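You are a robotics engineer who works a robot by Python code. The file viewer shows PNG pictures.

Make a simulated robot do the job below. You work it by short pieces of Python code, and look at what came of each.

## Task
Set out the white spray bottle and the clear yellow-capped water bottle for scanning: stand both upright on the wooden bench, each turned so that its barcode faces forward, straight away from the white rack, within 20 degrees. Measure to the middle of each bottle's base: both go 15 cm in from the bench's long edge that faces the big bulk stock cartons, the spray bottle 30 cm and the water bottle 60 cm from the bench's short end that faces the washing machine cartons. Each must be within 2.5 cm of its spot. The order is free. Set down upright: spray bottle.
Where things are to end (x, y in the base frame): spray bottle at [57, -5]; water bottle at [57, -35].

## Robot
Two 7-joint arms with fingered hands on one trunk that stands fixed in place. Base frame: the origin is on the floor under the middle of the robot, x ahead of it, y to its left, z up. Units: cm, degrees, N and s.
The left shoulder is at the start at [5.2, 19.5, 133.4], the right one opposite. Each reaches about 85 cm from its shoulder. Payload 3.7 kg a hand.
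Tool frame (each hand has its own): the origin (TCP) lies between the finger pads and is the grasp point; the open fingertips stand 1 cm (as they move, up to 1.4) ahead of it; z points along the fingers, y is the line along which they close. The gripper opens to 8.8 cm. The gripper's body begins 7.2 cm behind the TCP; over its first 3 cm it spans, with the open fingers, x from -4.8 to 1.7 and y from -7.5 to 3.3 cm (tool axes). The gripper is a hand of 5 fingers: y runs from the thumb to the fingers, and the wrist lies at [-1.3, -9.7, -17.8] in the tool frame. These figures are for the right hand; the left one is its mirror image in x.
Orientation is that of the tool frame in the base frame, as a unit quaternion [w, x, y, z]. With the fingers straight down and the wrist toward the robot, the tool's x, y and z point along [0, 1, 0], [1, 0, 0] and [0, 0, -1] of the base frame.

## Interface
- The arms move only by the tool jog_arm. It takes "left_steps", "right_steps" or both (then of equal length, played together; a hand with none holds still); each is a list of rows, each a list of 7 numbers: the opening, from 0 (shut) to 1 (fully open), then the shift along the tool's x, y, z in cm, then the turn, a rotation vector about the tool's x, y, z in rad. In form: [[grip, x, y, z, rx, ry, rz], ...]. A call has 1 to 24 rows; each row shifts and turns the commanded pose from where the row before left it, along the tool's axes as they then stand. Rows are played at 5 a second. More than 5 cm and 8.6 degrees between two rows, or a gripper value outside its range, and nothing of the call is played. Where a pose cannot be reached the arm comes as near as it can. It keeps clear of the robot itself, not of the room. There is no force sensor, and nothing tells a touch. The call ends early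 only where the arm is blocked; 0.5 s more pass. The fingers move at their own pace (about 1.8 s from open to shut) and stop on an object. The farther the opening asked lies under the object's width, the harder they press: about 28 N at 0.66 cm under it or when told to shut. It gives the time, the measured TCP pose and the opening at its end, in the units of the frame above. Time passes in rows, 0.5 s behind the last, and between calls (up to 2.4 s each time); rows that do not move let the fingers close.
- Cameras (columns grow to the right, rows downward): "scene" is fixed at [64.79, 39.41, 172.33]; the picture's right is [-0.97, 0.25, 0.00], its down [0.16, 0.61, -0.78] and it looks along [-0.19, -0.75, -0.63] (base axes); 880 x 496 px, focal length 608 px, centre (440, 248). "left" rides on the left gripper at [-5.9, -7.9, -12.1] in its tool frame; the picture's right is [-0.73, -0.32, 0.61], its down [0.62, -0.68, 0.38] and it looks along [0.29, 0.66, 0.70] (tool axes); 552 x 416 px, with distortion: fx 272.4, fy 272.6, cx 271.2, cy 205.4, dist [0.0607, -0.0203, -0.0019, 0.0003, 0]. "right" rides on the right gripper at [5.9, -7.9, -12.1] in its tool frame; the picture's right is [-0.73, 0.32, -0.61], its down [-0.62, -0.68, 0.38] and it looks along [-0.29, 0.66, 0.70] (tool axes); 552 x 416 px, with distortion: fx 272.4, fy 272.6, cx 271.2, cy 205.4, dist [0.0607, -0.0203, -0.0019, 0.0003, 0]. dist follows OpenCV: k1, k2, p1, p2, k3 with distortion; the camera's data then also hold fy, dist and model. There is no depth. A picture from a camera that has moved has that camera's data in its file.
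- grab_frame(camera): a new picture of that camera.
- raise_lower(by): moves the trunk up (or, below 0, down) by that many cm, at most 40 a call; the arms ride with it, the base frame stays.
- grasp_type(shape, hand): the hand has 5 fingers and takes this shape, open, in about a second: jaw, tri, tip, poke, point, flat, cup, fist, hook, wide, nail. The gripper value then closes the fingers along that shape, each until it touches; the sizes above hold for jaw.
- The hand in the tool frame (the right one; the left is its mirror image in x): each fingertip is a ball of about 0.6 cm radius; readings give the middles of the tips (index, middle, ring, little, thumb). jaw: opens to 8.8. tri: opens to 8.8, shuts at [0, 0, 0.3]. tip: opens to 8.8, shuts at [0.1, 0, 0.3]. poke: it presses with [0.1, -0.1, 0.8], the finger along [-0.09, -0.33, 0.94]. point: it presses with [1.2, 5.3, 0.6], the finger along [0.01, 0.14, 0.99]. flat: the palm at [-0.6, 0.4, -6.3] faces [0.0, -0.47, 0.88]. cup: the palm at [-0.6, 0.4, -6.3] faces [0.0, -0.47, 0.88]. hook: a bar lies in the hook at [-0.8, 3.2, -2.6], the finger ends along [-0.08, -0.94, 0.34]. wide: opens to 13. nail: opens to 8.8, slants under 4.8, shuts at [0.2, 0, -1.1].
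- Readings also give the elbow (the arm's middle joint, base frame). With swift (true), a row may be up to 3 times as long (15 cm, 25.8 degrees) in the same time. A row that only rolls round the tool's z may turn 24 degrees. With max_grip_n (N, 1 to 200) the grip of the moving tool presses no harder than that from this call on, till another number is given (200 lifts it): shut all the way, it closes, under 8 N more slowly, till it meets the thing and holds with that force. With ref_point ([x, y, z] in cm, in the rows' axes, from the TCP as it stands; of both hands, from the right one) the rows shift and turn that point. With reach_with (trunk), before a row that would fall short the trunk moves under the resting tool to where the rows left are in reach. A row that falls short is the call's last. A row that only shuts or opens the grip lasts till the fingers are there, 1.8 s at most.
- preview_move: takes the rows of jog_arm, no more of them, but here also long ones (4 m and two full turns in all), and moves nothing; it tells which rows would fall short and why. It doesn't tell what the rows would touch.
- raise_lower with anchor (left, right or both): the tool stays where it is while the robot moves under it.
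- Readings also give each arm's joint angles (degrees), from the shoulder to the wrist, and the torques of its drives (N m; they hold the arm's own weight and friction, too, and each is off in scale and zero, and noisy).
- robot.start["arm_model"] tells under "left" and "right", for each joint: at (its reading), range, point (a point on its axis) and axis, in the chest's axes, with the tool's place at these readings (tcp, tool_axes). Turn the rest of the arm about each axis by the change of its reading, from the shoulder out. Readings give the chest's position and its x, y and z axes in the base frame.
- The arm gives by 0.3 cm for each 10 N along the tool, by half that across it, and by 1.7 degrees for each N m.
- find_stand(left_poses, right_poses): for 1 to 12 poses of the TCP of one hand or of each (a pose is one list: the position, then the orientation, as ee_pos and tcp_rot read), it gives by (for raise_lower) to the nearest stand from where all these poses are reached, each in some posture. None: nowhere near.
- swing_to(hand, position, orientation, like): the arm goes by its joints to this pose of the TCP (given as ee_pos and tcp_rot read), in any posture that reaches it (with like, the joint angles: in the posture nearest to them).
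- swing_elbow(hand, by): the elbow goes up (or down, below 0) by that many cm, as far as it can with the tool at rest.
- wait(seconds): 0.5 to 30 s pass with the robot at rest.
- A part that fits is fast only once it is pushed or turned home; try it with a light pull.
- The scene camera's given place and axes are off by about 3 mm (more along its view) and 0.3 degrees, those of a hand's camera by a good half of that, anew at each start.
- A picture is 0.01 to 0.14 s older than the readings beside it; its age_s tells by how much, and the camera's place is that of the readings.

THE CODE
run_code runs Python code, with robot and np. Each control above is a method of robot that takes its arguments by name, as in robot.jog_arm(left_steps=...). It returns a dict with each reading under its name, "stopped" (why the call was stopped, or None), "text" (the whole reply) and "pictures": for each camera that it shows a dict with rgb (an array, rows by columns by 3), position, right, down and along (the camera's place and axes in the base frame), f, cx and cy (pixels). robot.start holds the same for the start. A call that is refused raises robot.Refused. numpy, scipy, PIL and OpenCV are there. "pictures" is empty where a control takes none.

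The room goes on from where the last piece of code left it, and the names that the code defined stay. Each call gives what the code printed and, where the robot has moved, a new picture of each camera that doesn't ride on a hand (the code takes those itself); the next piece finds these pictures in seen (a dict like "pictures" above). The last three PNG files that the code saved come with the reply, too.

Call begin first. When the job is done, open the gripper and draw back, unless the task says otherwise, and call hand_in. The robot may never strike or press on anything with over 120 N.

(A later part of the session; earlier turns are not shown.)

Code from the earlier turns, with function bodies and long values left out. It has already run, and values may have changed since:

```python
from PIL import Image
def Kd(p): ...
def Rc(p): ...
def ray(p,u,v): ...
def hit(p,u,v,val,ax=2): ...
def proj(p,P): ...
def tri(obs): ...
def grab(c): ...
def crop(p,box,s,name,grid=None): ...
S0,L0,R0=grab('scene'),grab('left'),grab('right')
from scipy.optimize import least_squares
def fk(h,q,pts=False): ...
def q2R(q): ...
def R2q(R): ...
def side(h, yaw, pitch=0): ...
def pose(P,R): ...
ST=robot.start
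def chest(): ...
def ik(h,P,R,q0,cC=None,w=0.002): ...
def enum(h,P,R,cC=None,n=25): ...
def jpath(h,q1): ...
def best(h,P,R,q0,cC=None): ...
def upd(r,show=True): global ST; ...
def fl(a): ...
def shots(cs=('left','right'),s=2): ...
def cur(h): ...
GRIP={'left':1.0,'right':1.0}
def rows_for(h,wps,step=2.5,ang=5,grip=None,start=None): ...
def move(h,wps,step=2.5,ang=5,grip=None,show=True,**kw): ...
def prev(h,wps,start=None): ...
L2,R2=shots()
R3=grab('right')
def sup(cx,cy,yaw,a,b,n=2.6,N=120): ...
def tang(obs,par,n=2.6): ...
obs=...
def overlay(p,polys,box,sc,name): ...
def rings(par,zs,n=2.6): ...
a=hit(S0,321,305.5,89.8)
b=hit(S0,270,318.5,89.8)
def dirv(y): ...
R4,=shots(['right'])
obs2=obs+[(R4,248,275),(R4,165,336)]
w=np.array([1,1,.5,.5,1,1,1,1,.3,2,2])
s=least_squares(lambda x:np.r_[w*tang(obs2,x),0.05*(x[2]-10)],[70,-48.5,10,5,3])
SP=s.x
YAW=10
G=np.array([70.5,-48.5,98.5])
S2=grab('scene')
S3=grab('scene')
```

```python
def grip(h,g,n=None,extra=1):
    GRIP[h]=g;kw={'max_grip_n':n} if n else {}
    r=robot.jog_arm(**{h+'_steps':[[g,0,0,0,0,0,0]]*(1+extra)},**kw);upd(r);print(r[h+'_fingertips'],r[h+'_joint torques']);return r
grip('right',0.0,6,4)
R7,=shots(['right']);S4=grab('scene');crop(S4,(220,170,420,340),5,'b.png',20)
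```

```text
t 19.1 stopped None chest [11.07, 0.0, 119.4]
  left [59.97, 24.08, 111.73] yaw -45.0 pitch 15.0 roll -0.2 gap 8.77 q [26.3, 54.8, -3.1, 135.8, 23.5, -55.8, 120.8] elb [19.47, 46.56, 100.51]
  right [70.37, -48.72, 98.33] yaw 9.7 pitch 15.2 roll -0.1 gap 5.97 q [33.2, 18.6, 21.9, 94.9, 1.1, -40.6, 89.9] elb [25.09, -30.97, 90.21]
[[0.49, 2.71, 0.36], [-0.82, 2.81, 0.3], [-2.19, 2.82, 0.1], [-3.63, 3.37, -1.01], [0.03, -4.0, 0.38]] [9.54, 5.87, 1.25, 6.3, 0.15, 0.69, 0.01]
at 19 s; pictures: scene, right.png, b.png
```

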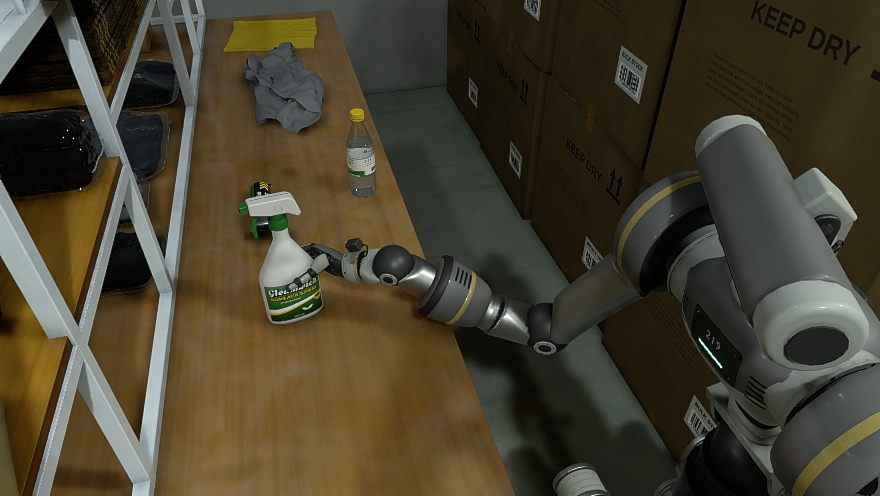

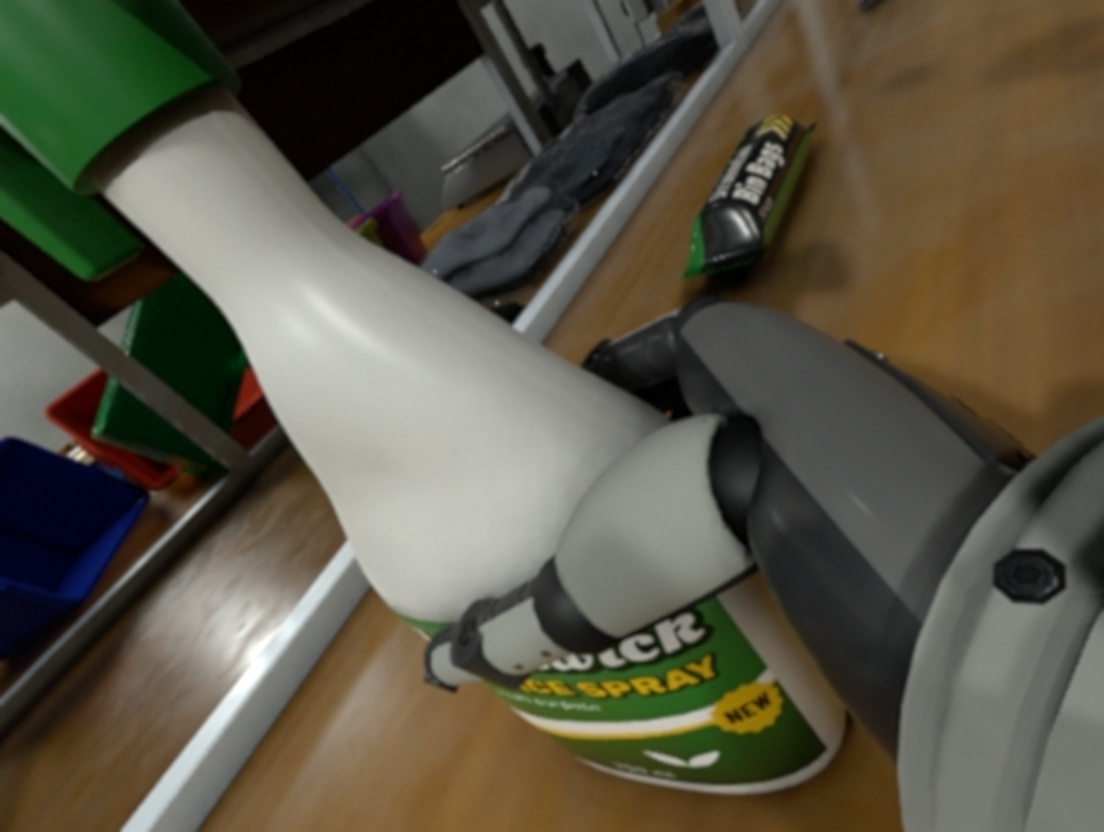

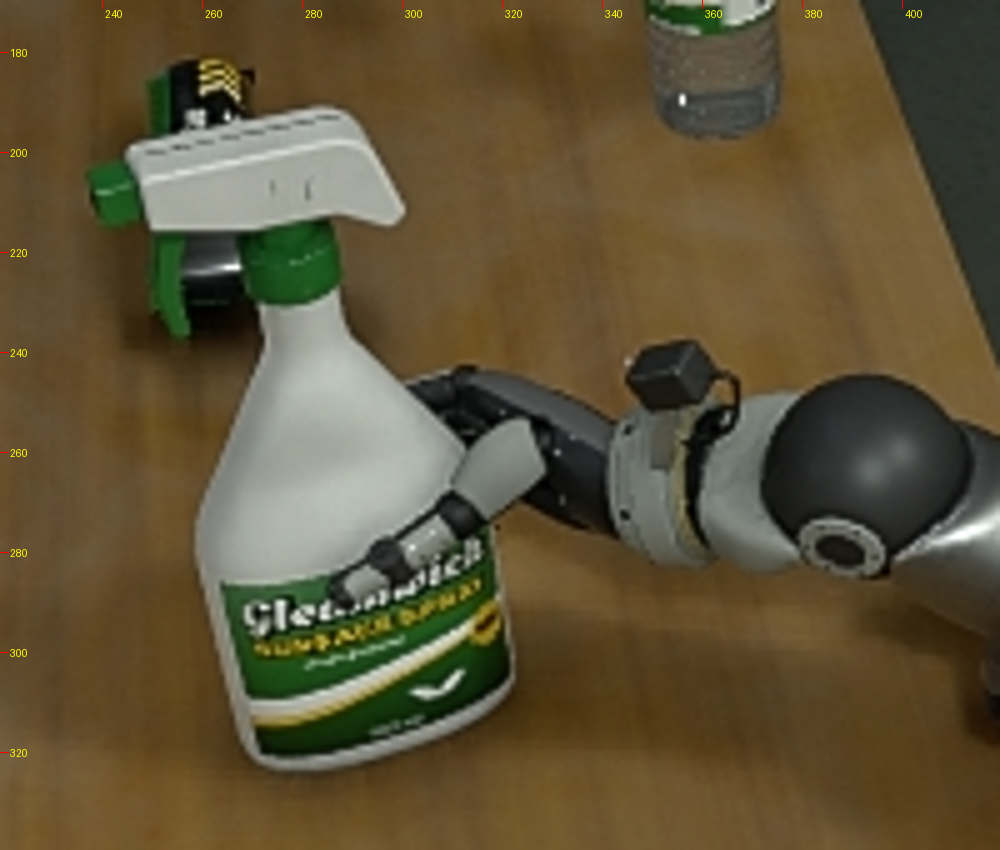

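```python
grip('right',0.0,28,3)
P,R=cur('right');Pg,Rg=P.copy(),R.copy()
R8=grab('right');S5=grab('scene')
r=move('right',[(P+[0,0,2.5],None)],step=0.6);print(r['right_fingertips'],r['right_joint torques'])
R9,=shots(['right']);S6=grab('scene')
a=crop(S5,(220,160,360,340),5,'b.png',20);b=crop(S6,(220,160,360,340),5,'b.png',20)
def cat(ims,name):
    W=sum(i.width for i in ims);H=max(i.height for i in ims);o=Image.new('RGB',(W,H));x=0
    for i in ims:o.paste(i,(x,0));x+=i.width
    o.save(name)
cat([a,b],'b.png')
```

```text
t 20.1 stopped None chest [11.08, 0.01, 119.39]
  left [59.97, 24.08, 111.72] yaw -44.9 pitch 15.1 roll -0.3 gap 8.77 q [26.3, 54.8, -3.1, 135.8, 23.5, -55.8, 120.8] elb [19.47, 46.56, 100.51]
  right [70.24, -48.73, 98.54] yaw 9.8 pitch 15.2 roll -0.0 gap 5.6 q [33.3, 18.6, 21.8, 94.9, 1.1, -40.6, 89.8] elb [25.09, -30.97, 90.21]
[[0.52, 2.57, 0.34], [-1.0, 2.58, 0.31], [-2.32, 2.68, 0.03], [-3.67, 3.31, -0.97], [0.01, -3.61, 0.37]] [8.84, 5.6, 1.39, 5.59, 0.12, 0.36, 0.08]
t 22.0 stopped None chest [11.3, -0.06, 119.5]
  left [60.02, 24.1, 111.77] yaw -45.0 pitch 15.2 roll -0.3 gap 8.77 q [26.3, 54.8, -3.1, 135.9, 23.6, -55.8, 120.8] elb [19.55, 46.53, 100.6]
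  right [70.2, -48.68, 100.76] yaw 9.7 pitch 15.2 roll -0.1 gap 5.43 q [34.6, 19.4, 21.9, 97.4, 1.8, -44.6, 89.4] elb [25.76, -31.58, 90.63]
[[0.44, 2.29, 0.29], [-0.93, 2.5, 0.27], [-2.38, 2.56, 0.03], [-3.67, 3.31, -0.97], [-0.11, -3.72, 0.32]] [13.14, 7.17, 3.0, 9.99, 0.0, 3.18, 0.25]
at 22 s; pictures: scene, right.png, b.png
```

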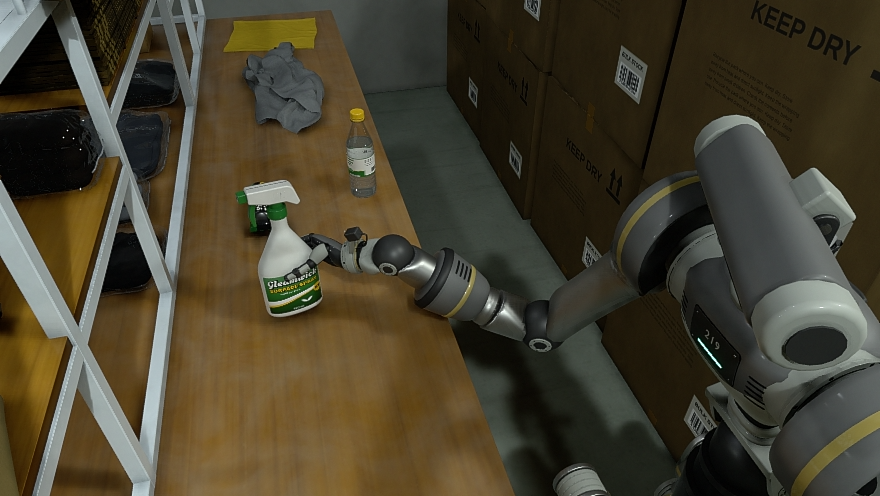

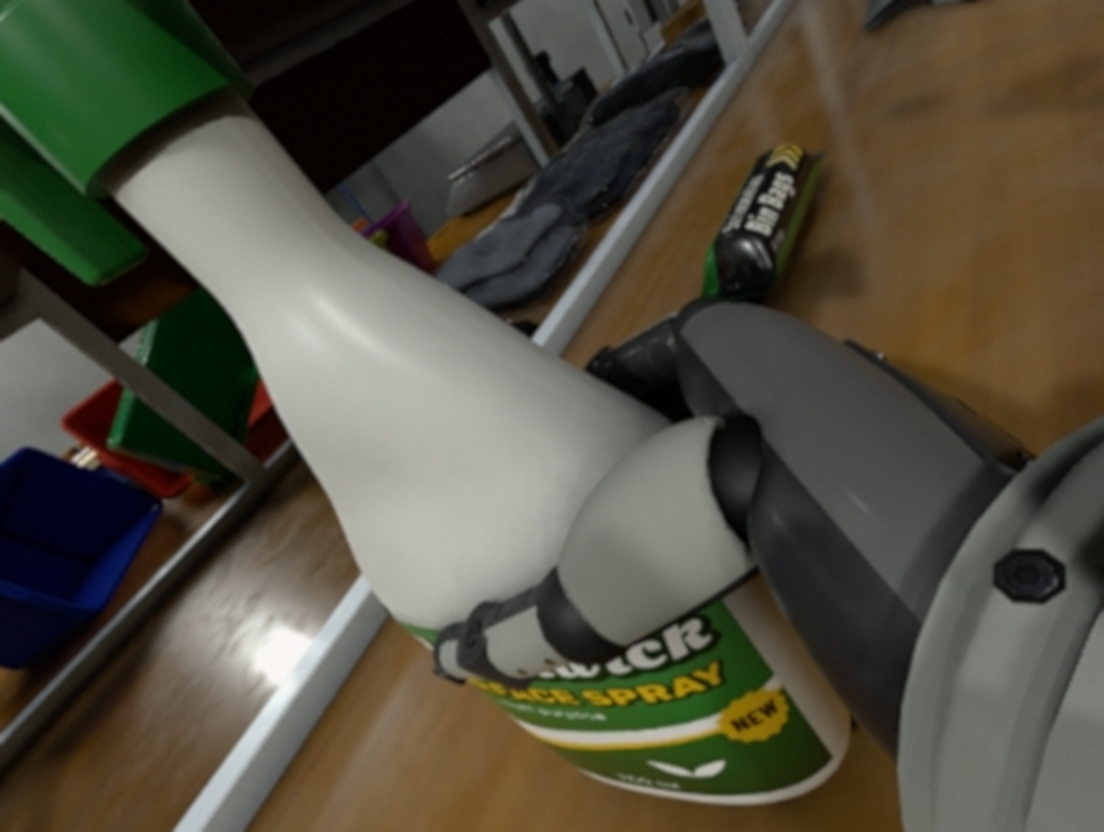

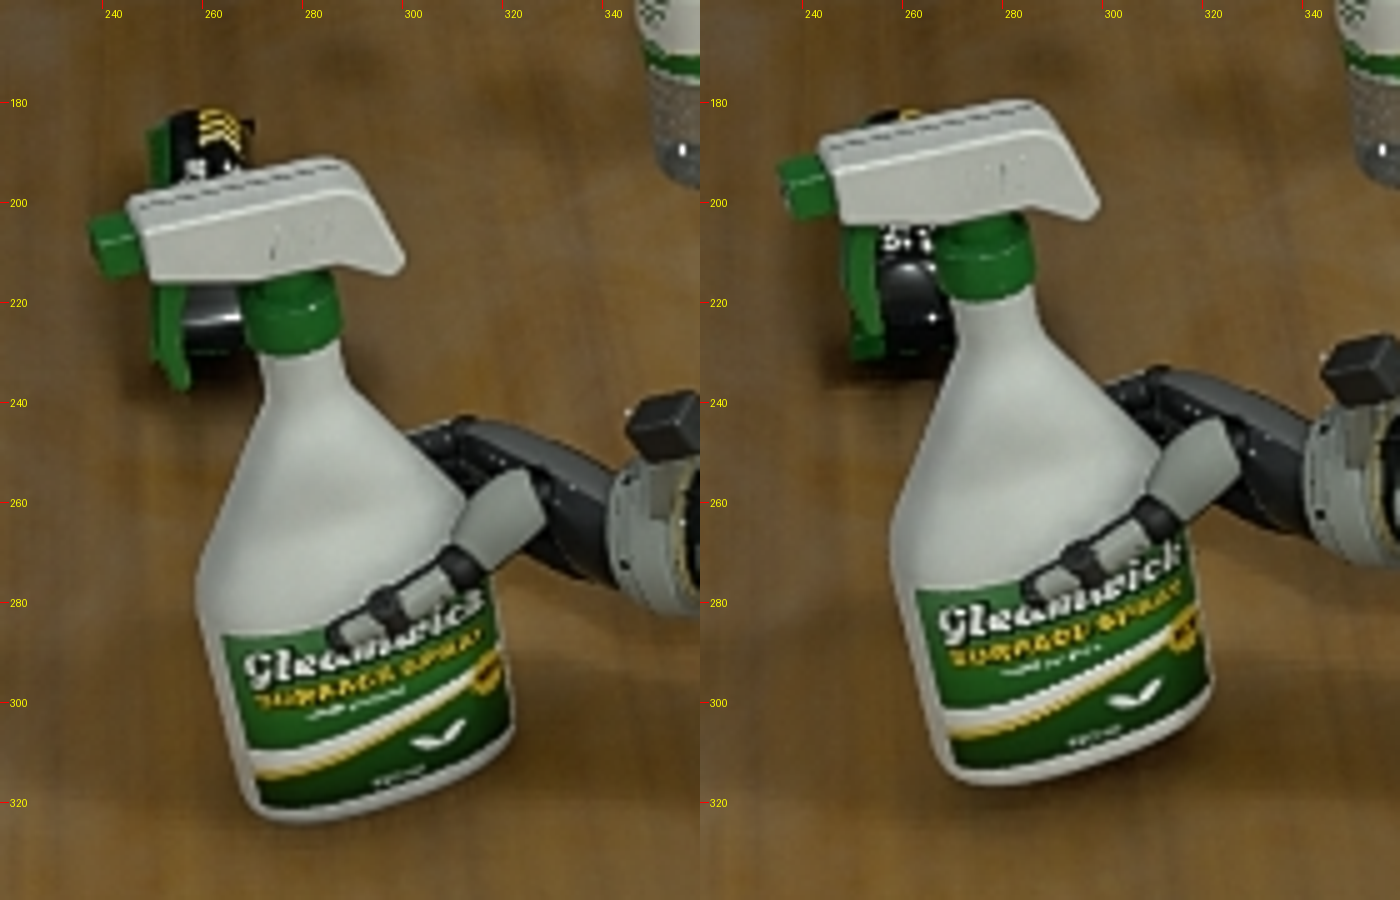

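```python
for x,y in [(66,-9),(72,-9),(72,-3),(76,-8),(70,-14)]:
  for yaw in (0,-10,-20):
    a=best('right',[x,y,98.5],side('right',yaw-4,15),np.array([30,0,0,80,-60,-70,130]))
    b=best('left',[x,y,98.5],side('left',yaw-4,15),np.array([40,0,-30,70,0,-70,130]))
    print(x,y,yaw,'R',a[0].round(0),'%.1f %.0f'%(a[1],a[3]),a[2][3].round(0),'L',b[0].round(0),'%.1f %.0f'%(b[1],b[3]),b[2][3].round(0))
prev('right',[([71,-30,102],side('right',3,15)),([72,-8,102],side('right',-12,15)),([72,-8,98.5],None),(np.array([72,-8,98.5])-10*dirv(-12),None)])
print(robot.find_stand(left_poses=[pose([72,-8,98.5],side('left',-12,15)),pose(np.array([72,-8,98.5])-9*dirv(-12),side('left',-12,15)),pose([57,-5,98.5],side('left',-94,15))])['text'])
```

```text
66 -9 0 R [ 37.  -3. -36. 101. -64. -90. 140.] 0.0 20 [ 28. -16.  89.] L [ 50. -16. -54.  78. -61. -98. 152.] 0.0 7 [32.  8. 94.]
66 -9 -10 R [ 40.  -9. -35.  93. -72. -96. 144.] 0.0 14 [ 29. -13.  90.] L [ 47. -10. -54.  88. -56. -91. 147.] 0.0 13 [32. 11. 92.]
66 -9 -20 R [  43.  -14.  -32.   84.  -78. -102.  148.] 0.0 9 [ 30. -10.  92.] L [ 46.  -5. -54.  95. -49. -83. 143.] 0.0 18 [31. 14. 91.]
72 -9 0 R [ 46.  -3. -35.  88. -59. -87. 145.] 0.0 20 [ 32. -16.  92.] L [ 59. -17. -53.  64. -53. -93. 158.] 0.0 6 [36.  7. 98.]
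72 -9 -10 R [ 50.  -8. -34.  79. -66. -94. 150.] 0.0 15 [ 34. -13.  93.] L [ 56. -11. -53.  75. -49. -86. 153.] 0.0 12 [35. 11. 96.]
72 -9 -20 R [  54.  -14.  -31.   68.  -71. -100.  155.] 0.0 9 [ 35. -10.  95.] L [ 54.  -6. -53.  83. -44. -77. 148.] 0.0 17 [35. 14. 94.]
72 -3 0 R [ 51.  -9. -41.  80. -60. -92. 150.] 0.0 14 [ 34. -13.  93.] L [ 53. -10. -47.  77. -55. -90. 151.] 0.0 13 [35. 11. 95.]
72 -3 -10 R [ 54. -14. -39.  69. -65. -99. 155.] 0.0 9 [ 35. -10.  96.] L [ 51.  -4. -48.  86. -50. -82. 147.] 0.0 19 [34. 15. 93.]
72 -3 -20 R [  60.  -20.  -36.   56.  -68. -105.  162.] 0.0 3 [36. -7. 99.] L [ 49.   1. -47.  92. -43. -74. 142.] 0.0 24 [33. 18. 92.]
76 -8 0 R [ 53.  -5. -36.  77. -57. -86. 150.] 0.0 18 [ 35. -15.  94.] L [ 65. -18. -51.  54. -49. -88. 162.] 0.0 5 [ 38.   7. 100.]
76 -8 -10 R [ 58. -10. -35.  66. -62. -92. 155.] 0.0 13 [ 37. -12.  96.] L [ 61. -12. -51.  66. -47. -81. 155.] 0.0 11 [37. 10. 98.]
76 -8 -20 R [ 63. -16. -32.  52. -66. -99. 163.] 0.0 7 [ 38.  -9. 100.] L [ 58.  -6. -51.  75. -42. -72. 150.] 0.0 17 [37. 14. 96.]
70 -14 0 R [ 41.   1. -30.  98. -58. -84. 140.] 0.0 24 [ 30. -19.  90.] L [ 63. -23. -60.  55. -48. -98. 164.] 0.0 0 [ 36.   4. 100.]
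70 -14 -10 R [ 44.  -4. -30.  91. -66. -91. 144.] 0.0 19 [ 31. -16.  91.] L [ 59. -17. -58.  68. -49. -90. 157.] 0.0 6 [36.  7. 97.]
70 -14 -20 R [ 47.  -9. -27.  81. -73. -97. 149.] 0.0 14 [ 33. -13.  93.] L [ 56. -11. -58.  77. -45. -82. 152.] 0.0 12 [35. 11. 95.]
every row is in reach
right fingertips at the last pose, as now bent (base frame): [[61.9, -8.4, 99.1], [61.6, -8.4, 97.7], [60.9, -8.4, 96.4], [59.5, -8.8, 95.5], [63.0, -2.4, 98.6]]
by: -10.0
at 22 s; pictures: scene
```

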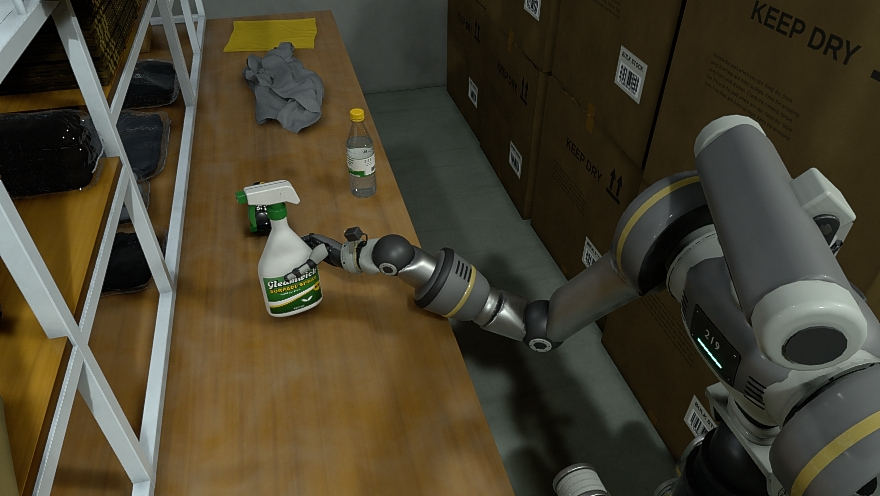

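```python
def fs(h,P,yaw,pitch=15): return robot.find_stand(**{h+'_poses':[pose(P,side(h,yaw,pitch))]})['text']
for P,y in [([72,-8,98.5],-12),(np.array([72,-8,98.5])-9*dirv(-12),-12),([57,-5,98.5],-94),([57,-5,98.5],-86),([72,-5,98.5],-12),(np.array([72,-5,98.5])-9*dirv(-12),-12)]:
    print(P,y,[fs('left',P,y,p) for p in (5,15,25,35)])
for M,y in [([72,-8,98.5],-12),([72,-4,98.5],-12),([70,-4,98.5],-15)]:
    M=np.array(M);print(M,y)
    prev('left',[(M-10*dirv(y)+[0,0,8],side('left',y,15)),(M-10*dirv(y),None),(M,None),(M+[0,0,3],None),([57,-5,101.5],side('left',-92,15)),([57,-5,98.5],None),([57,5,98.5],None)])
```

```text
[72, -8, 98.5] -12 ['by: -10.0', 'by: -10.0', 'by: -10.0', 'by: -10.0']
[63.2  -6.13 98.5 ] -12 ['by: 0.0', 'by: 0.0', 'by: 0.0', 'by: 0.0']
[57, -5, 98.5] -94 ['by: 0.0', 'by: 0.0', 'by: 0.0', 'by: 0.0']
[57, -5, 98.5] -86 ['by: 0.0', 'by: 0.0', 'by: 0.0', 'by: 0.0']
[72, -5, 98.5] -12 ['by: -10.0', 'by: -10.0', 'by: -10.0', 'by: -10.0']
[63.2  -3.13 98.5 ] -12 ['by: 0.0', 'by: 0.0', 'by: 0.0', 'by: 0.0']
[72.  -8.  98.5] -12
every row is in reach
left fingertips at the last pose, as now bent (base frame): [[62.1, 4.5, 98.9], [62.2, 4.8, 97.6], [62.2, 5.5, 96.3], [62.1, 7.4, 95.5], [52.2, 5.1, 98.4]]
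[72.  -4.  98.5] -12
every row is in reach
left fingertips at the last pose, as now bent (base frame): [[62.1, 4.5, 98.9], [62.2, 4.8, 97.6], [62.2, 5.5, 96.3], [62.1, 7.4, 95.5], [52.2, 5.1, 98.4]]
[70.  -4.  98.5] -15
every row is in reach
left fingertips at the last pose, as now bent (base frame): [[62.1, 4.5, 98.9], [62.2, 4.8, 97.6], [62.2, 5.5, 96.3], [62.1, 7.4, 95.5], [52.2, 5.1, 98.4]]
at 22 s; pictures: scene
```

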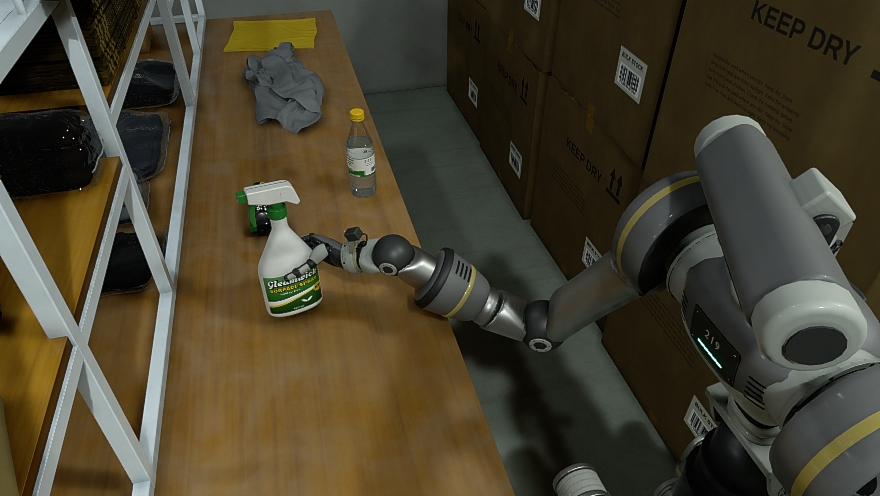

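```python
move('left',[([60,33,114],side('left',-40,15))])
move('right',[([70.5,-40,102],side('right',7,15)),([70.5,-24,102],side('right',-3,15))],step=1.6,ang=3)
move('right',[([70,-8,102],side('right',-14,15))],step=1.6,ang=3)
print(ST['right_fingertips'])
R10,=shots(['right'])
```

```text
t 23.3 stopped None chest [11.34, -0.07, 119.46]
  left [59.97, 32.8, 114.13] yaw -39.8 pitch 15.0 roll 0.3 gap 8.77 q [14.1, 62.4, 15.1, 130.8, 33.5, -49.3, 118.4] elb [15.19, 49.36, 103.99]
  right [70.1, -48.72, 100.77] yaw 9.9 pitch 15.3 roll -0.3 gap 5.42 q [34.6, 19.4, 21.9, 97.8, 1.8, -44.8, 89.4] elb [25.95, -31.5, 90.59]
t 27.1 stopped None chest [11.32, -0.05, 119.47]
  left [59.96, 32.85, 114.1] yaw -39.7 pitch 14.7 roll 0.3 gap 8.77 q [14.0, 62.2, 15.2, 130.8, 33.4, -49.2, 118.4] elb [15.67, 49.27, 104.0]
  right [70.61, -23.96, 102.18] yaw -2.6 pitch 14.5 roll 0.0 gap 5.34 q [40.4, 11.6, -20.8, 106.8, -45.4, -79.8, 132.5] elb [29.4, -25.16, 90.4]
t 29.6 stopped None chest [11.28, -0.04, 119.51]
  left [60.04, 32.8, 114.08] yaw -39.7 pitch 14.7 roll 0.2 gap 8.77 q [14.0, 62.2, 15.0, 130.7, 33.4, -49.2, 118.4] elb [15.49, 49.35, 104.04]
  right [69.96, -7.94, 101.96] yaw -14.1 pitch 14.9 roll -0.1 gap 5.34 q [55.8, -2.4, -45.2, 85.6, -55.9, -106.9, 148.5] elb [36.25, -16.05, 95.05]
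[[0.5, 2.37, 0.25], [-0.96, 2.47, 0.39], [-2.38, 2.56, 0.03], [-3.67, 3.31, -0.97], [0.05, -3.73, 0.29]]
at 30 s; pictures: scene, right.png
```

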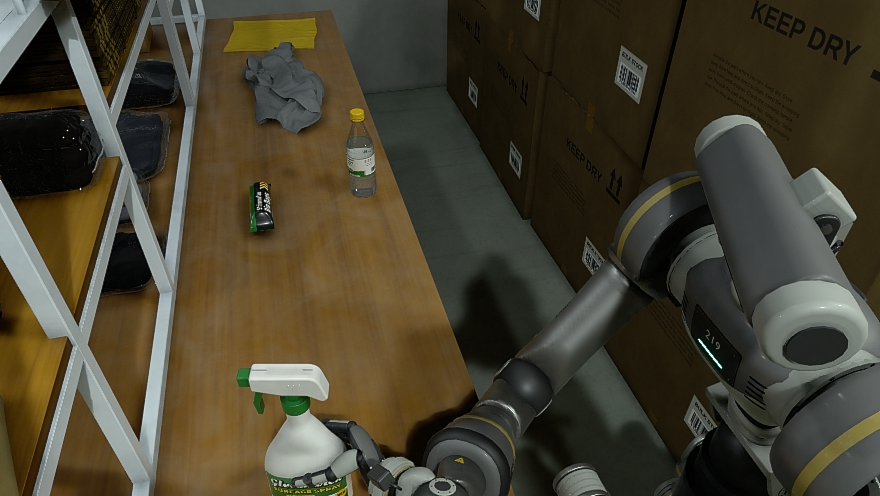

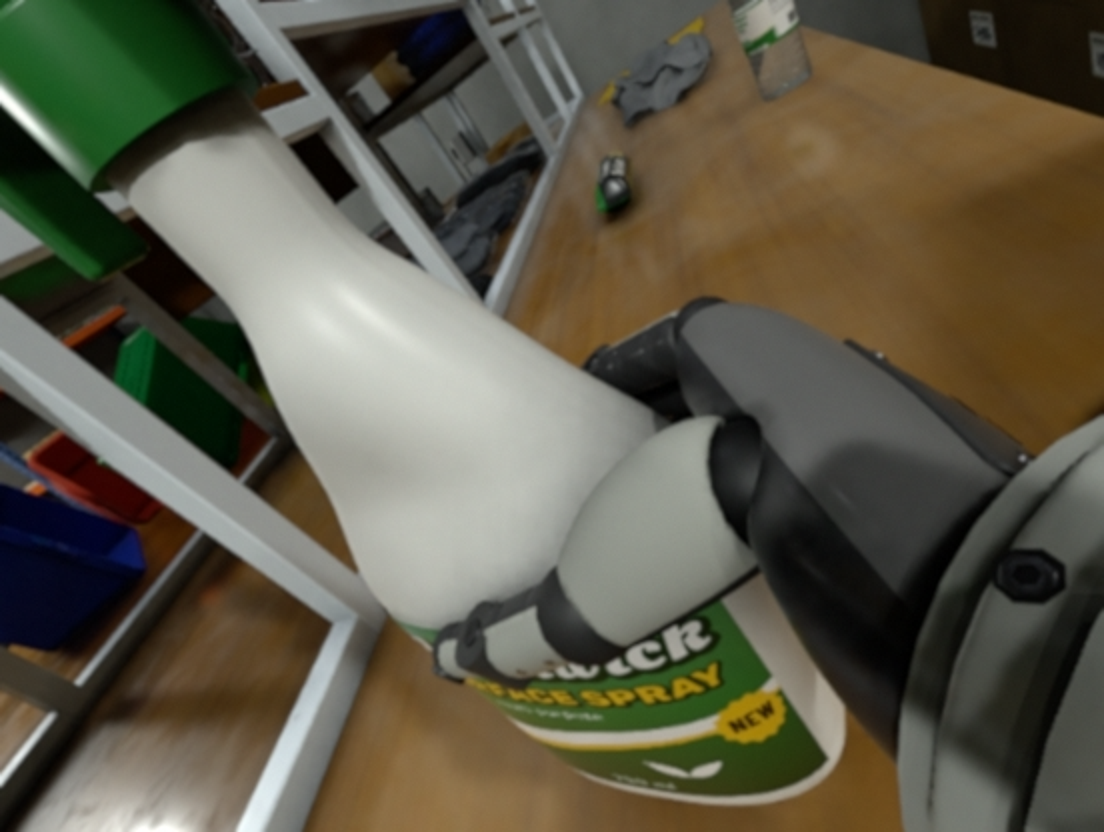

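```python
P,R=cur('right');print(ST['right_joint torques'])
for z in (99.2,98.6,98.3):
    r=move('right',[([70,-8,z],side('right',-14,15))],step=0.5,show=False);print(r['right_ee_pos'],r['right_joint torques'],r['right_elbow'],r['right_joint angles'])
R11,=shots(['right'])
```

```text
[15.88, -2.7, 5.06, 8.0, -2.34, 1.37, 0.26]
[70.02, -8.12, 99.31] [16.39, -2.88, 4.78, 7.93, -2.61, 1.13, 0.31] [35.36, -16.39, 94.36] [54.7, -1.1, -47.0, 83.5, -54.5, -106.1, 152.7]
[69.91, -7.92, 98.66] [14.59, -3.12, 4.28, 6.87, -1.96, 0.58, 0.16] [35.23, -16.65, 94.02] [54.2, -1.4, -47.1, 82.7, -54.7, -105.7, 153.7]
[70.03, -7.9, 98.43] [11.48, -2.48, 4.61, 4.8, -0.64, -0.09, 0.12] [35.23, -16.65, 94.02] [54.1, -1.4, -46.9, 82.6, -54.5, -105.5, 153.5]
at 32 s; pictures: scene, right.png
```

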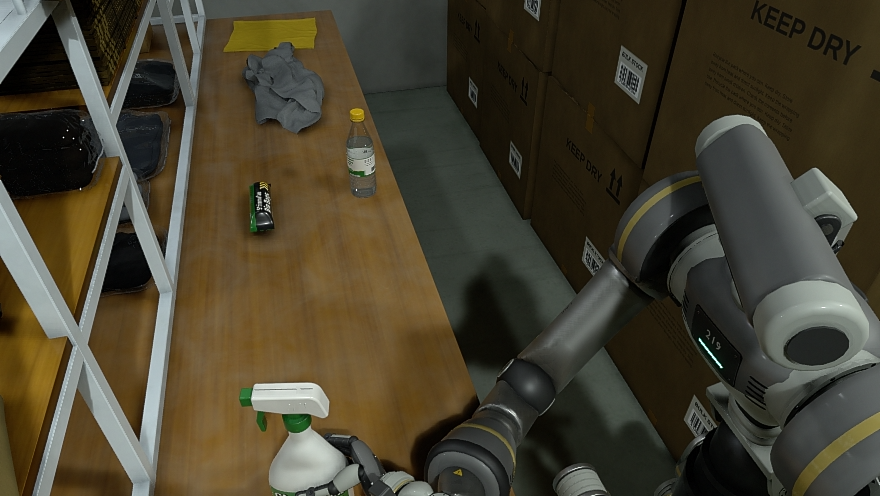

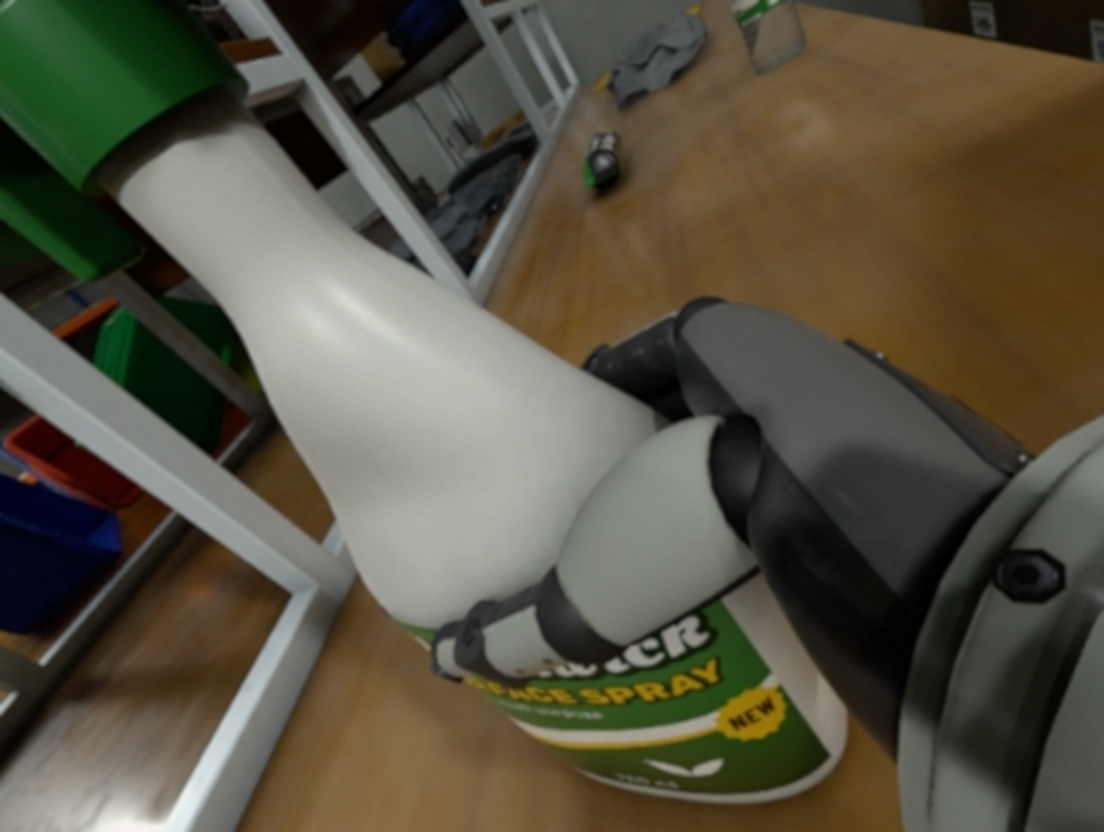

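```python
grip('right',0.75,6,2)
grip('right',1.0,None,2)
M=np.array([70,-8,98.5])
prev('right',[(M-8*dirv(-13),side('right',-12,15)),([58,-10,101],side('right',0,15)),([54,-30,104],side('right',10,15))])
R12=grab('right')
move('right',[(M-8*dirv(-13),side('right',-12,15))],step=1.0)
R13,=shots(['right'])
```

```text
t 34.1 stopped None chest [11.17, -0.09, 119.5]
  left [60.02, 32.91, 114.15] yaw -39.7 pitch 14.7 roll 0.3 gap 8.77 q [14.0, 62.2, 15.1, 130.7, 33.4, -49.2, 118.4] elb [15.67, 49.17, 103.72]
  right [70.14, -7.96, 98.31] yaw -14.1 pitch 15.3 roll -0.1 gap 7.0 q [53.9, -1.3, -46.9, 82.5, -54.5, -105.5, 153.7] elb [35.03, -16.28, 94.22]
[[0.55, 3.89, 0.3], [-0.94, 4.04, 0.32], [-2.29, 3.94, 0.0], [-3.64, 3.95, -1.22], [0.0, -4.31, 0.36]] [12.79, -2.59, 4.13, 5.66, -0.77, 0.4, 0.05]
t 40.2 stopped None chest [11.17, -0.09, 119.5]
  left [60.02, 32.91, 114.15] yaw -39.7 pitch 14.7 roll 0.2 gap 8.77 q [14.0, 62.2, 15.1, 130.7, 33.4, -49.2, 118.4] elb [15.67, 49.17, 103.72]
  right [70.11, -8.14, 98.28] yaw -14.1 pitch 15.3 roll -0.1 gap 8.36 q [54.0, -1.3, -46.8, 82.4, -54.4, -105.4, 153.7] elb [35.39, -16.49, 94.32]
[[0.47, 4.93, 0.16], [-1.02, 5.1, 0.44], [-2.3, 5.13, -0.05], [-3.61, 4.45, -1.55], [0.08, -4.98, 0.04]] [12.53, -2.89, 4.32, 5.27, -0.75, 0.36, 0.06]
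right hand would fall short: row 3 (row 3: joint 4 at its end (1 is at the shoulder); short by 2.1 cm and 1.0 degrees; the last pose is in reach with the trunk moved by 5.0 cm; with reach_with the robot looks for a place from which the rows are in reach)
right fingertips at the last pose, as now bent (base frame): [[55.1, -34.7, 104.4], [55.0, -34.8, 102.9], [54.3, -35.0, 101.7], [52.4, -34.8, 100.9], [53.2, -25.0, 103.9]]
t 42.4 stopped None chest [11.16, -0.08, 119.5]
  left [60.01, 32.92, 114.17] yaw -39.7 pitch 14.7 roll 0.3 gap 8.77 q [14.0, 62.2, 15.1, 130.7, 33.4, -49.2, 118.4] elb [15.49, 49.11, 104.13]
  right [62.13, -6.17, 98.4] yaw -12.4 pitch 15.0 roll 0.1 gap 8.36 q [44.1, -1.2, -49.9, 98.3, -63.6, -110.8, 147.0] elb [30.31, -16.41, 90.7]
at 42 s; pictures: scene, right.png
```

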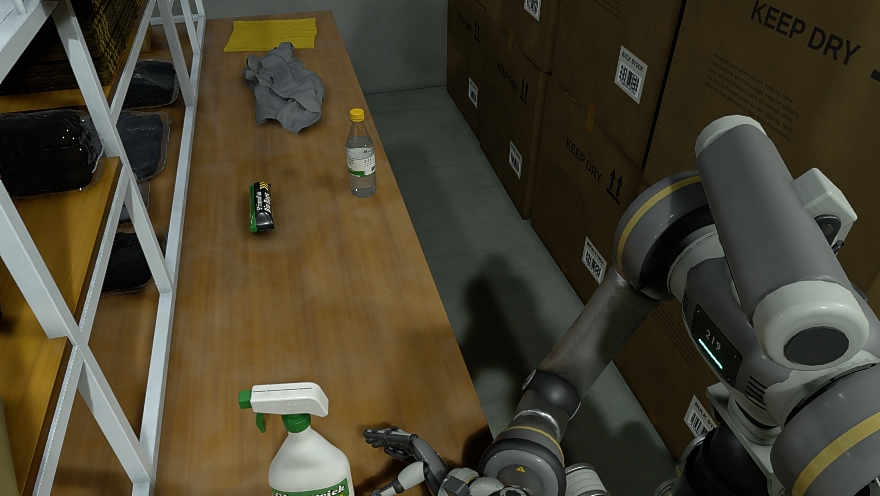

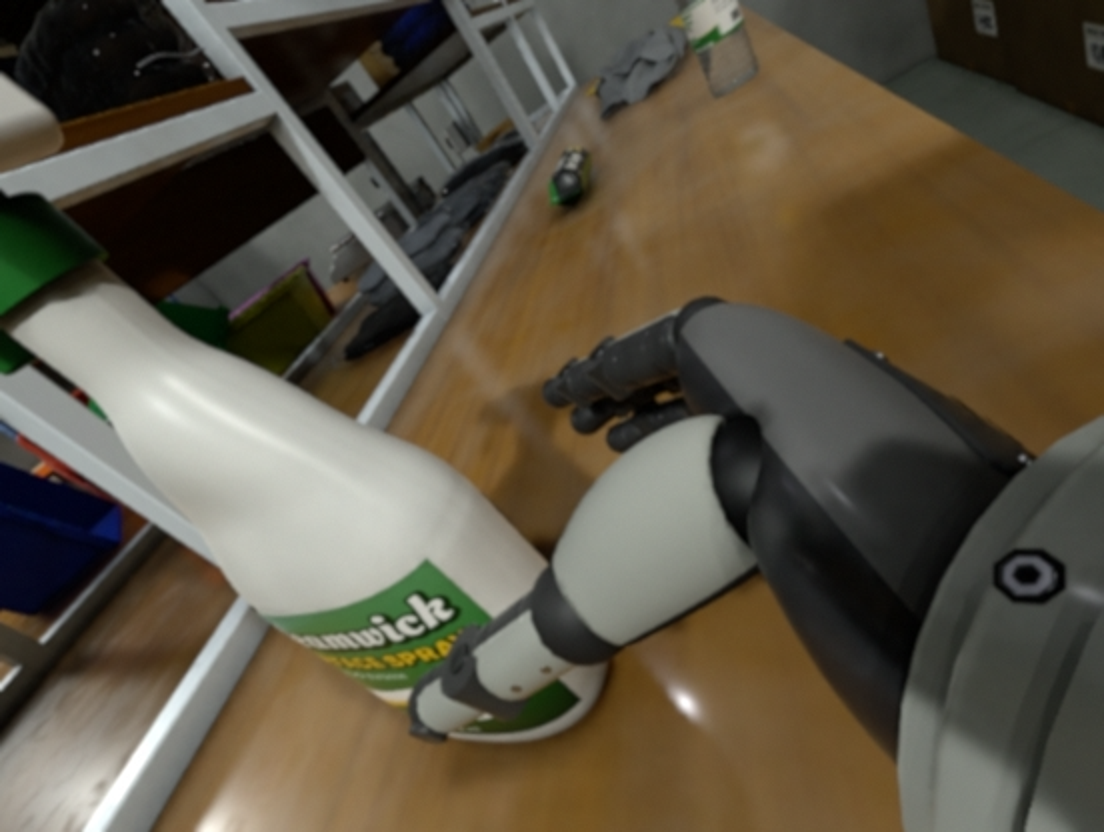

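```python
w=[([58.5,-7,99.5],side('right',-5,15)),([58,-16,102],side('right',10,15)),([60,-27,102],side('right',40,15)),([66,-25,101],side('right',85,15))]
prev('right',w)
move('right',w,step=2,ang=5)
R14,=shots(['right'])
```

```text
every row is in reach
right fingertips at the last pose, as now bent (base frame): [[71.1, -25.0, 101.5], [71.1, -25.2, 100.0], [71.1, -25.9, 98.8], [70.4, -27.7, 98.0], [61.2, -24.4, 101.0]]
t 47.4 stopped None chest [11.15, -0.1, 119.52]
  left [60.01, 32.91, 114.16] yaw -39.7 pitch 14.7 roll 0.2 gap 8.77 q [14.0, 62.2, 15.1, 130.7, 33.4, -49.2, 118.3] elb [15.43, 49.45, 104.11]
  right [66.0, -24.91, 101.02] yaw 85.5 pitch 15.0 roll -0.1 gap 8.36 q [95.1, 69.0, -101.0, 89.6, 11.8, 26.4, 147.7] elb [26.99, -49.5, 115.47]
at 47 s; pictures: scene, right.png
```

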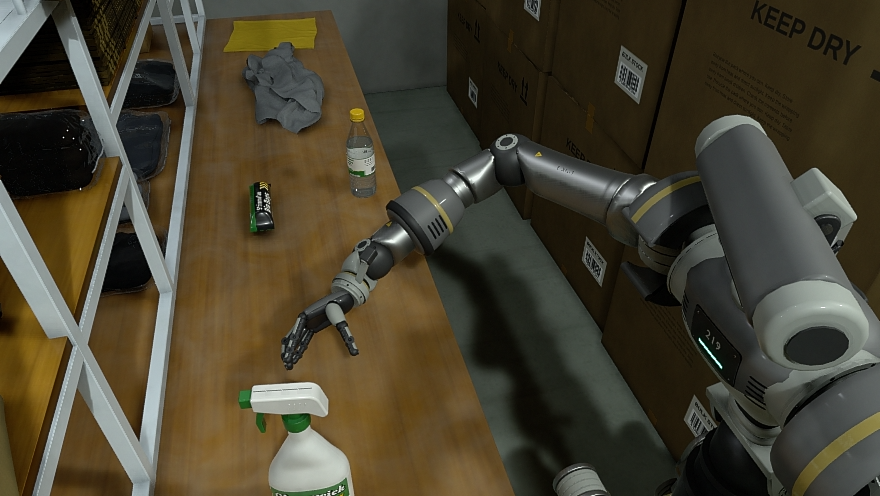

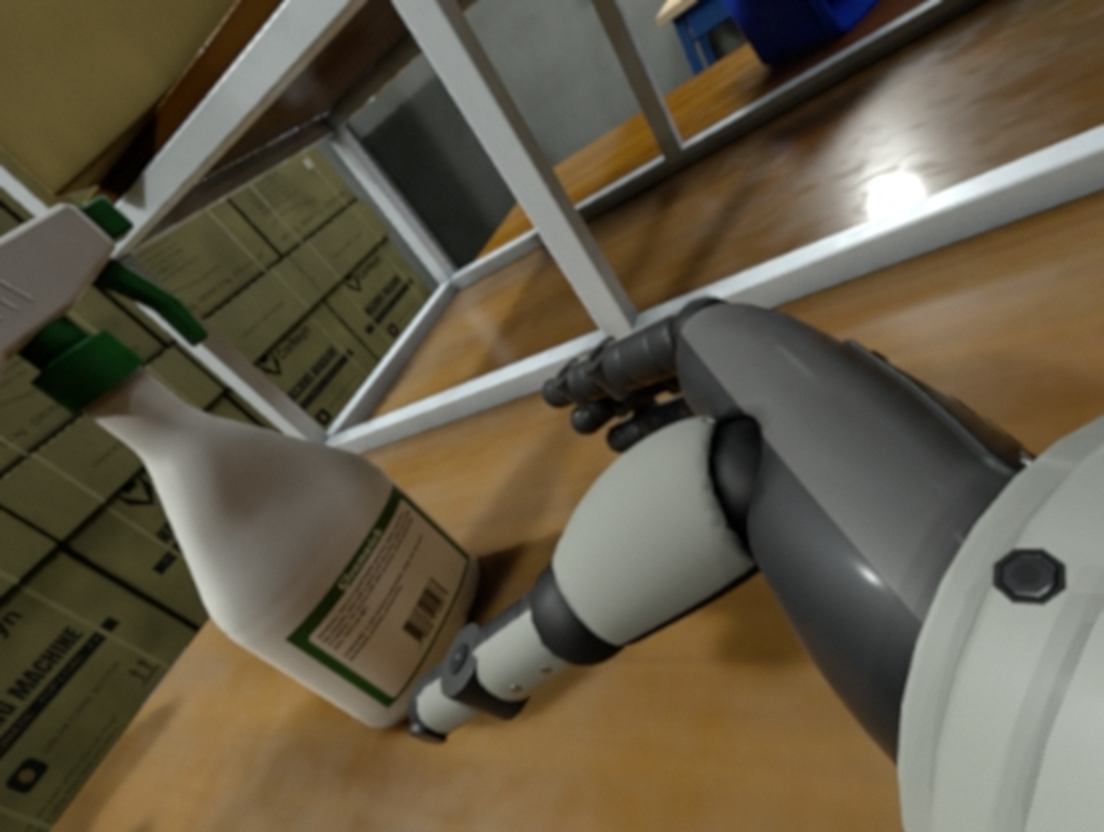

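```python
S7=grab('scene')
crop(R14,(90,220,260,380),6,'a.png',10)
crop(S7,(225,370,375,496),7,'b.png',10)
obs=[(R14,150,340),(R14,215,258),(R13,257,266),(R13,160,328.5),(S7,352,484)]
s=least_squares(lambda x:np.r_[tang(obs,[x[0],x[1],x[2],5.3,3.0]),0.03*(x[2]+10)],[70,-8,-10]);print(s.x,s.fun)
for z in (97.5,98,98.5):
    a=hit(R14,144,319.5,z);b=hit(R14,198,244,z);print(a,b,np.degrees(np.arctan2(*(b-a)[1::-1])),(a+b)/2)
print('front label corner',hit(R13,214,280,98.44))
move('right',[([62,-38,104],side('right',60,15)),([58,-52,106],side('right',25,15))],step=2.5,ang=6)
```

```text
[70.19 -7.52 -7.75] [ 0.16 -0.3   0.11 -0.16 -0.55  0.07]
[65.11 -9.45 97.5 ] [ 73.5 -10.9  97.5] -9.808193953401021 [ 69.31 -10.18  97.5 ]
[ 64.81 -10.47  98.  ] [ 72.86 -11.86  98.  ] -9.808193953400993 [ 68.83 -11.17  98.  ]
[ 64.5  -11.49  98.5 ] [ 72.21 -12.82  98.5 ] -9.808193953401041 [ 68.36 -12.16  98.5 ]
front label corner [65.46 -5.52 98.44]
t 50.5 stopped None chest [11.17, -0.09, 119.51]
  left [60.03, 32.91, 114.14] yaw -39.7 pitch 14.7 roll 0.2 gap 8.77 q [14.0, 62.2, 15.1, 130.7, 33.4, -49.2, 118.3] elb [15.43, 49.45, 104.11]
  right [58.07, -52.1, 106.08] yaw 24.7 pitch 15.1 roll 0.2 gap 8.36 q [68.4, 102.5, -76.5, 111.4, 153.9, 25.3, 22.8] elb [10.01, -52.41, 122.08]
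at 50 s; pictures: scene, a.png, b.png
```

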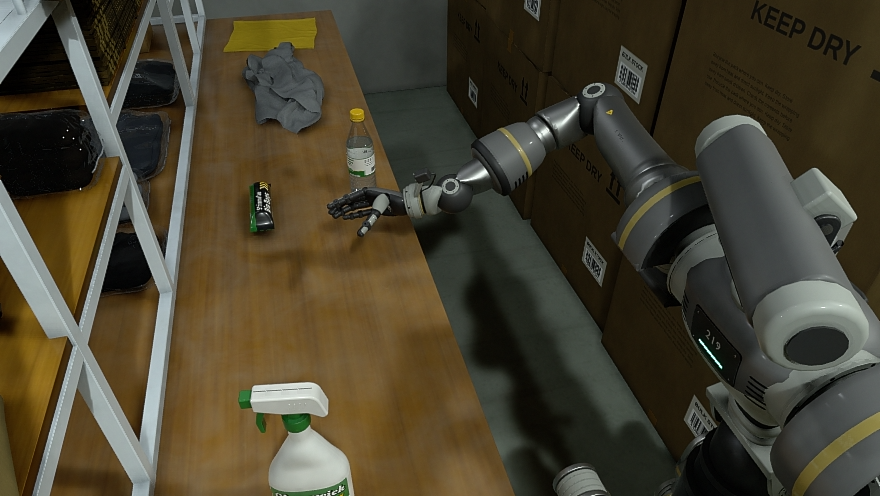

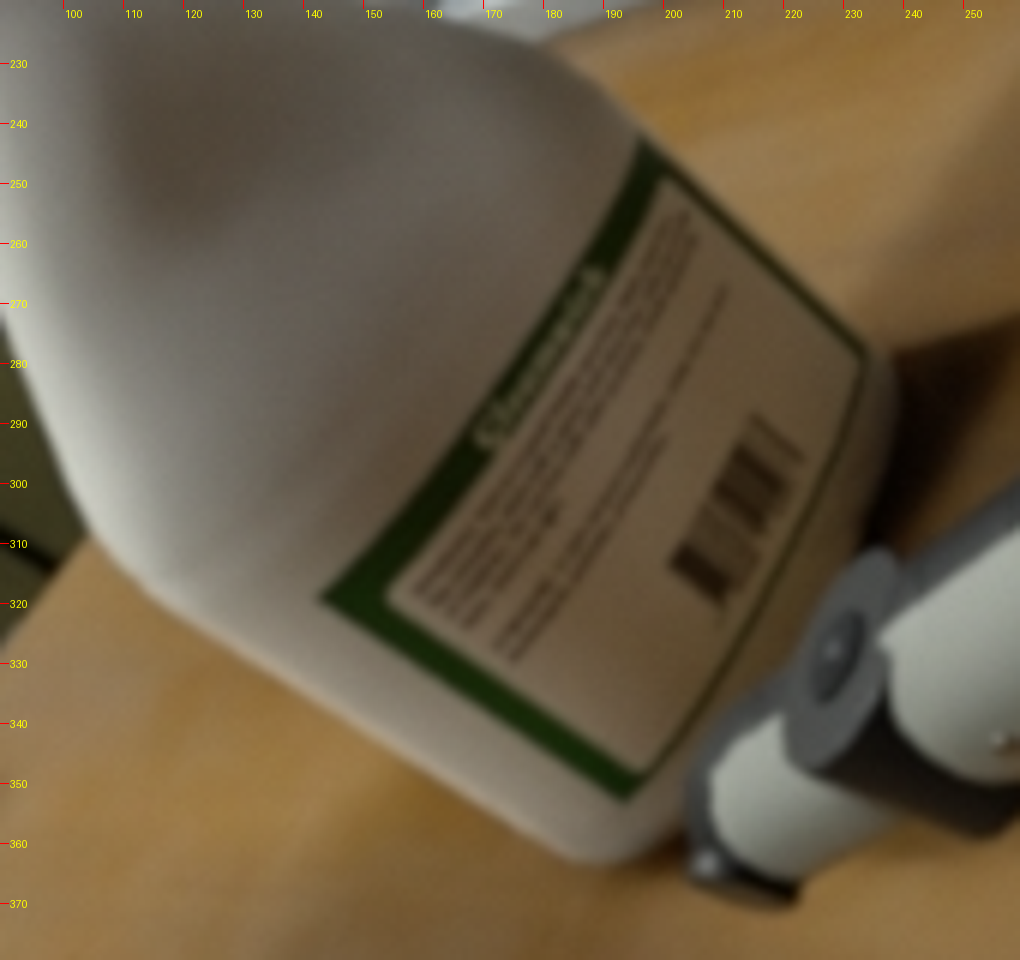

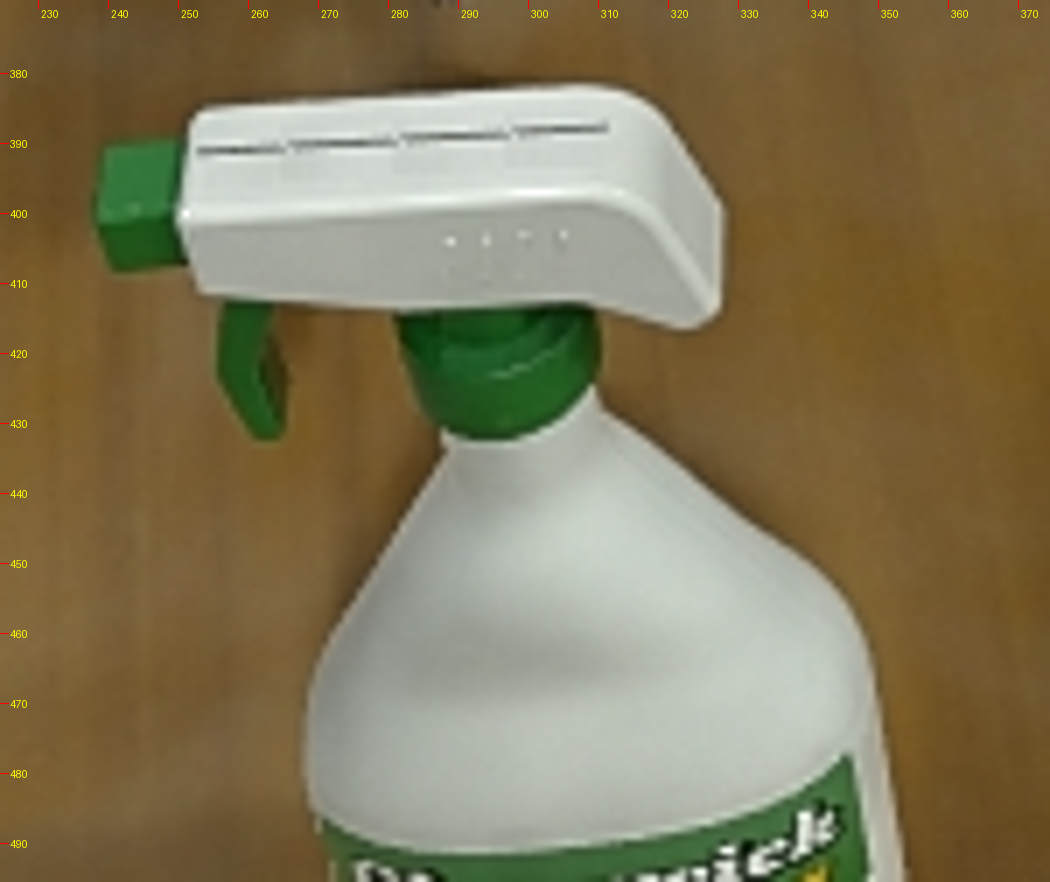

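```python
G2=np.array([70.2,-7.6,98.5]);Y2=-9
w=[([60,15,107],side('left',-30,15)),(G2-11*dirv(Y2)+[0,0,3],side('left',Y2-3,15)),(G2-9.5*dirv(Y2),side('left',Y2,15))]
prev('left',w+[(G2,None)])
move('left',w,step=2,ang=4)
L3,=shots(['left'])
overlay(L3,rings([70.2,-7.6,-9,5.3,3.0],[88.2,98.4]),(250,130,552,416),3,'a.png')
```

```text
every row is in reach
left fingertips at the last pose, as now bent (base frame): [[71.2, -2.7, 98.8], [71.0, -2.5, 97.4], [70.3, -2.4, 96.1], [68.4, -2.3, 95.3], [69.4, -12.4, 98.3]]
t 55.5 stopped None chest [11.17, -0.08, 119.5]
  left [60.75, -6.05, 98.45] yaw -9.0 pitch 15.0 roll 0.4 gap 8.77 q [50.1, -2.8, -65.4, 98.0, -51.6, -107.3, 150.3] elb [32.81, 14.78, 92.19]
  right [58.07, -52.07, 106.1] yaw 24.8 pitch 15.2 roll 0.1 gap 8.36 q [68.4, 102.5, -76.5, 111.4, 153.8, 25.3, 22.9] elb [10.01, -52.41, 122.08]
at 55 s; pictures: scene, left.png, a.png
```

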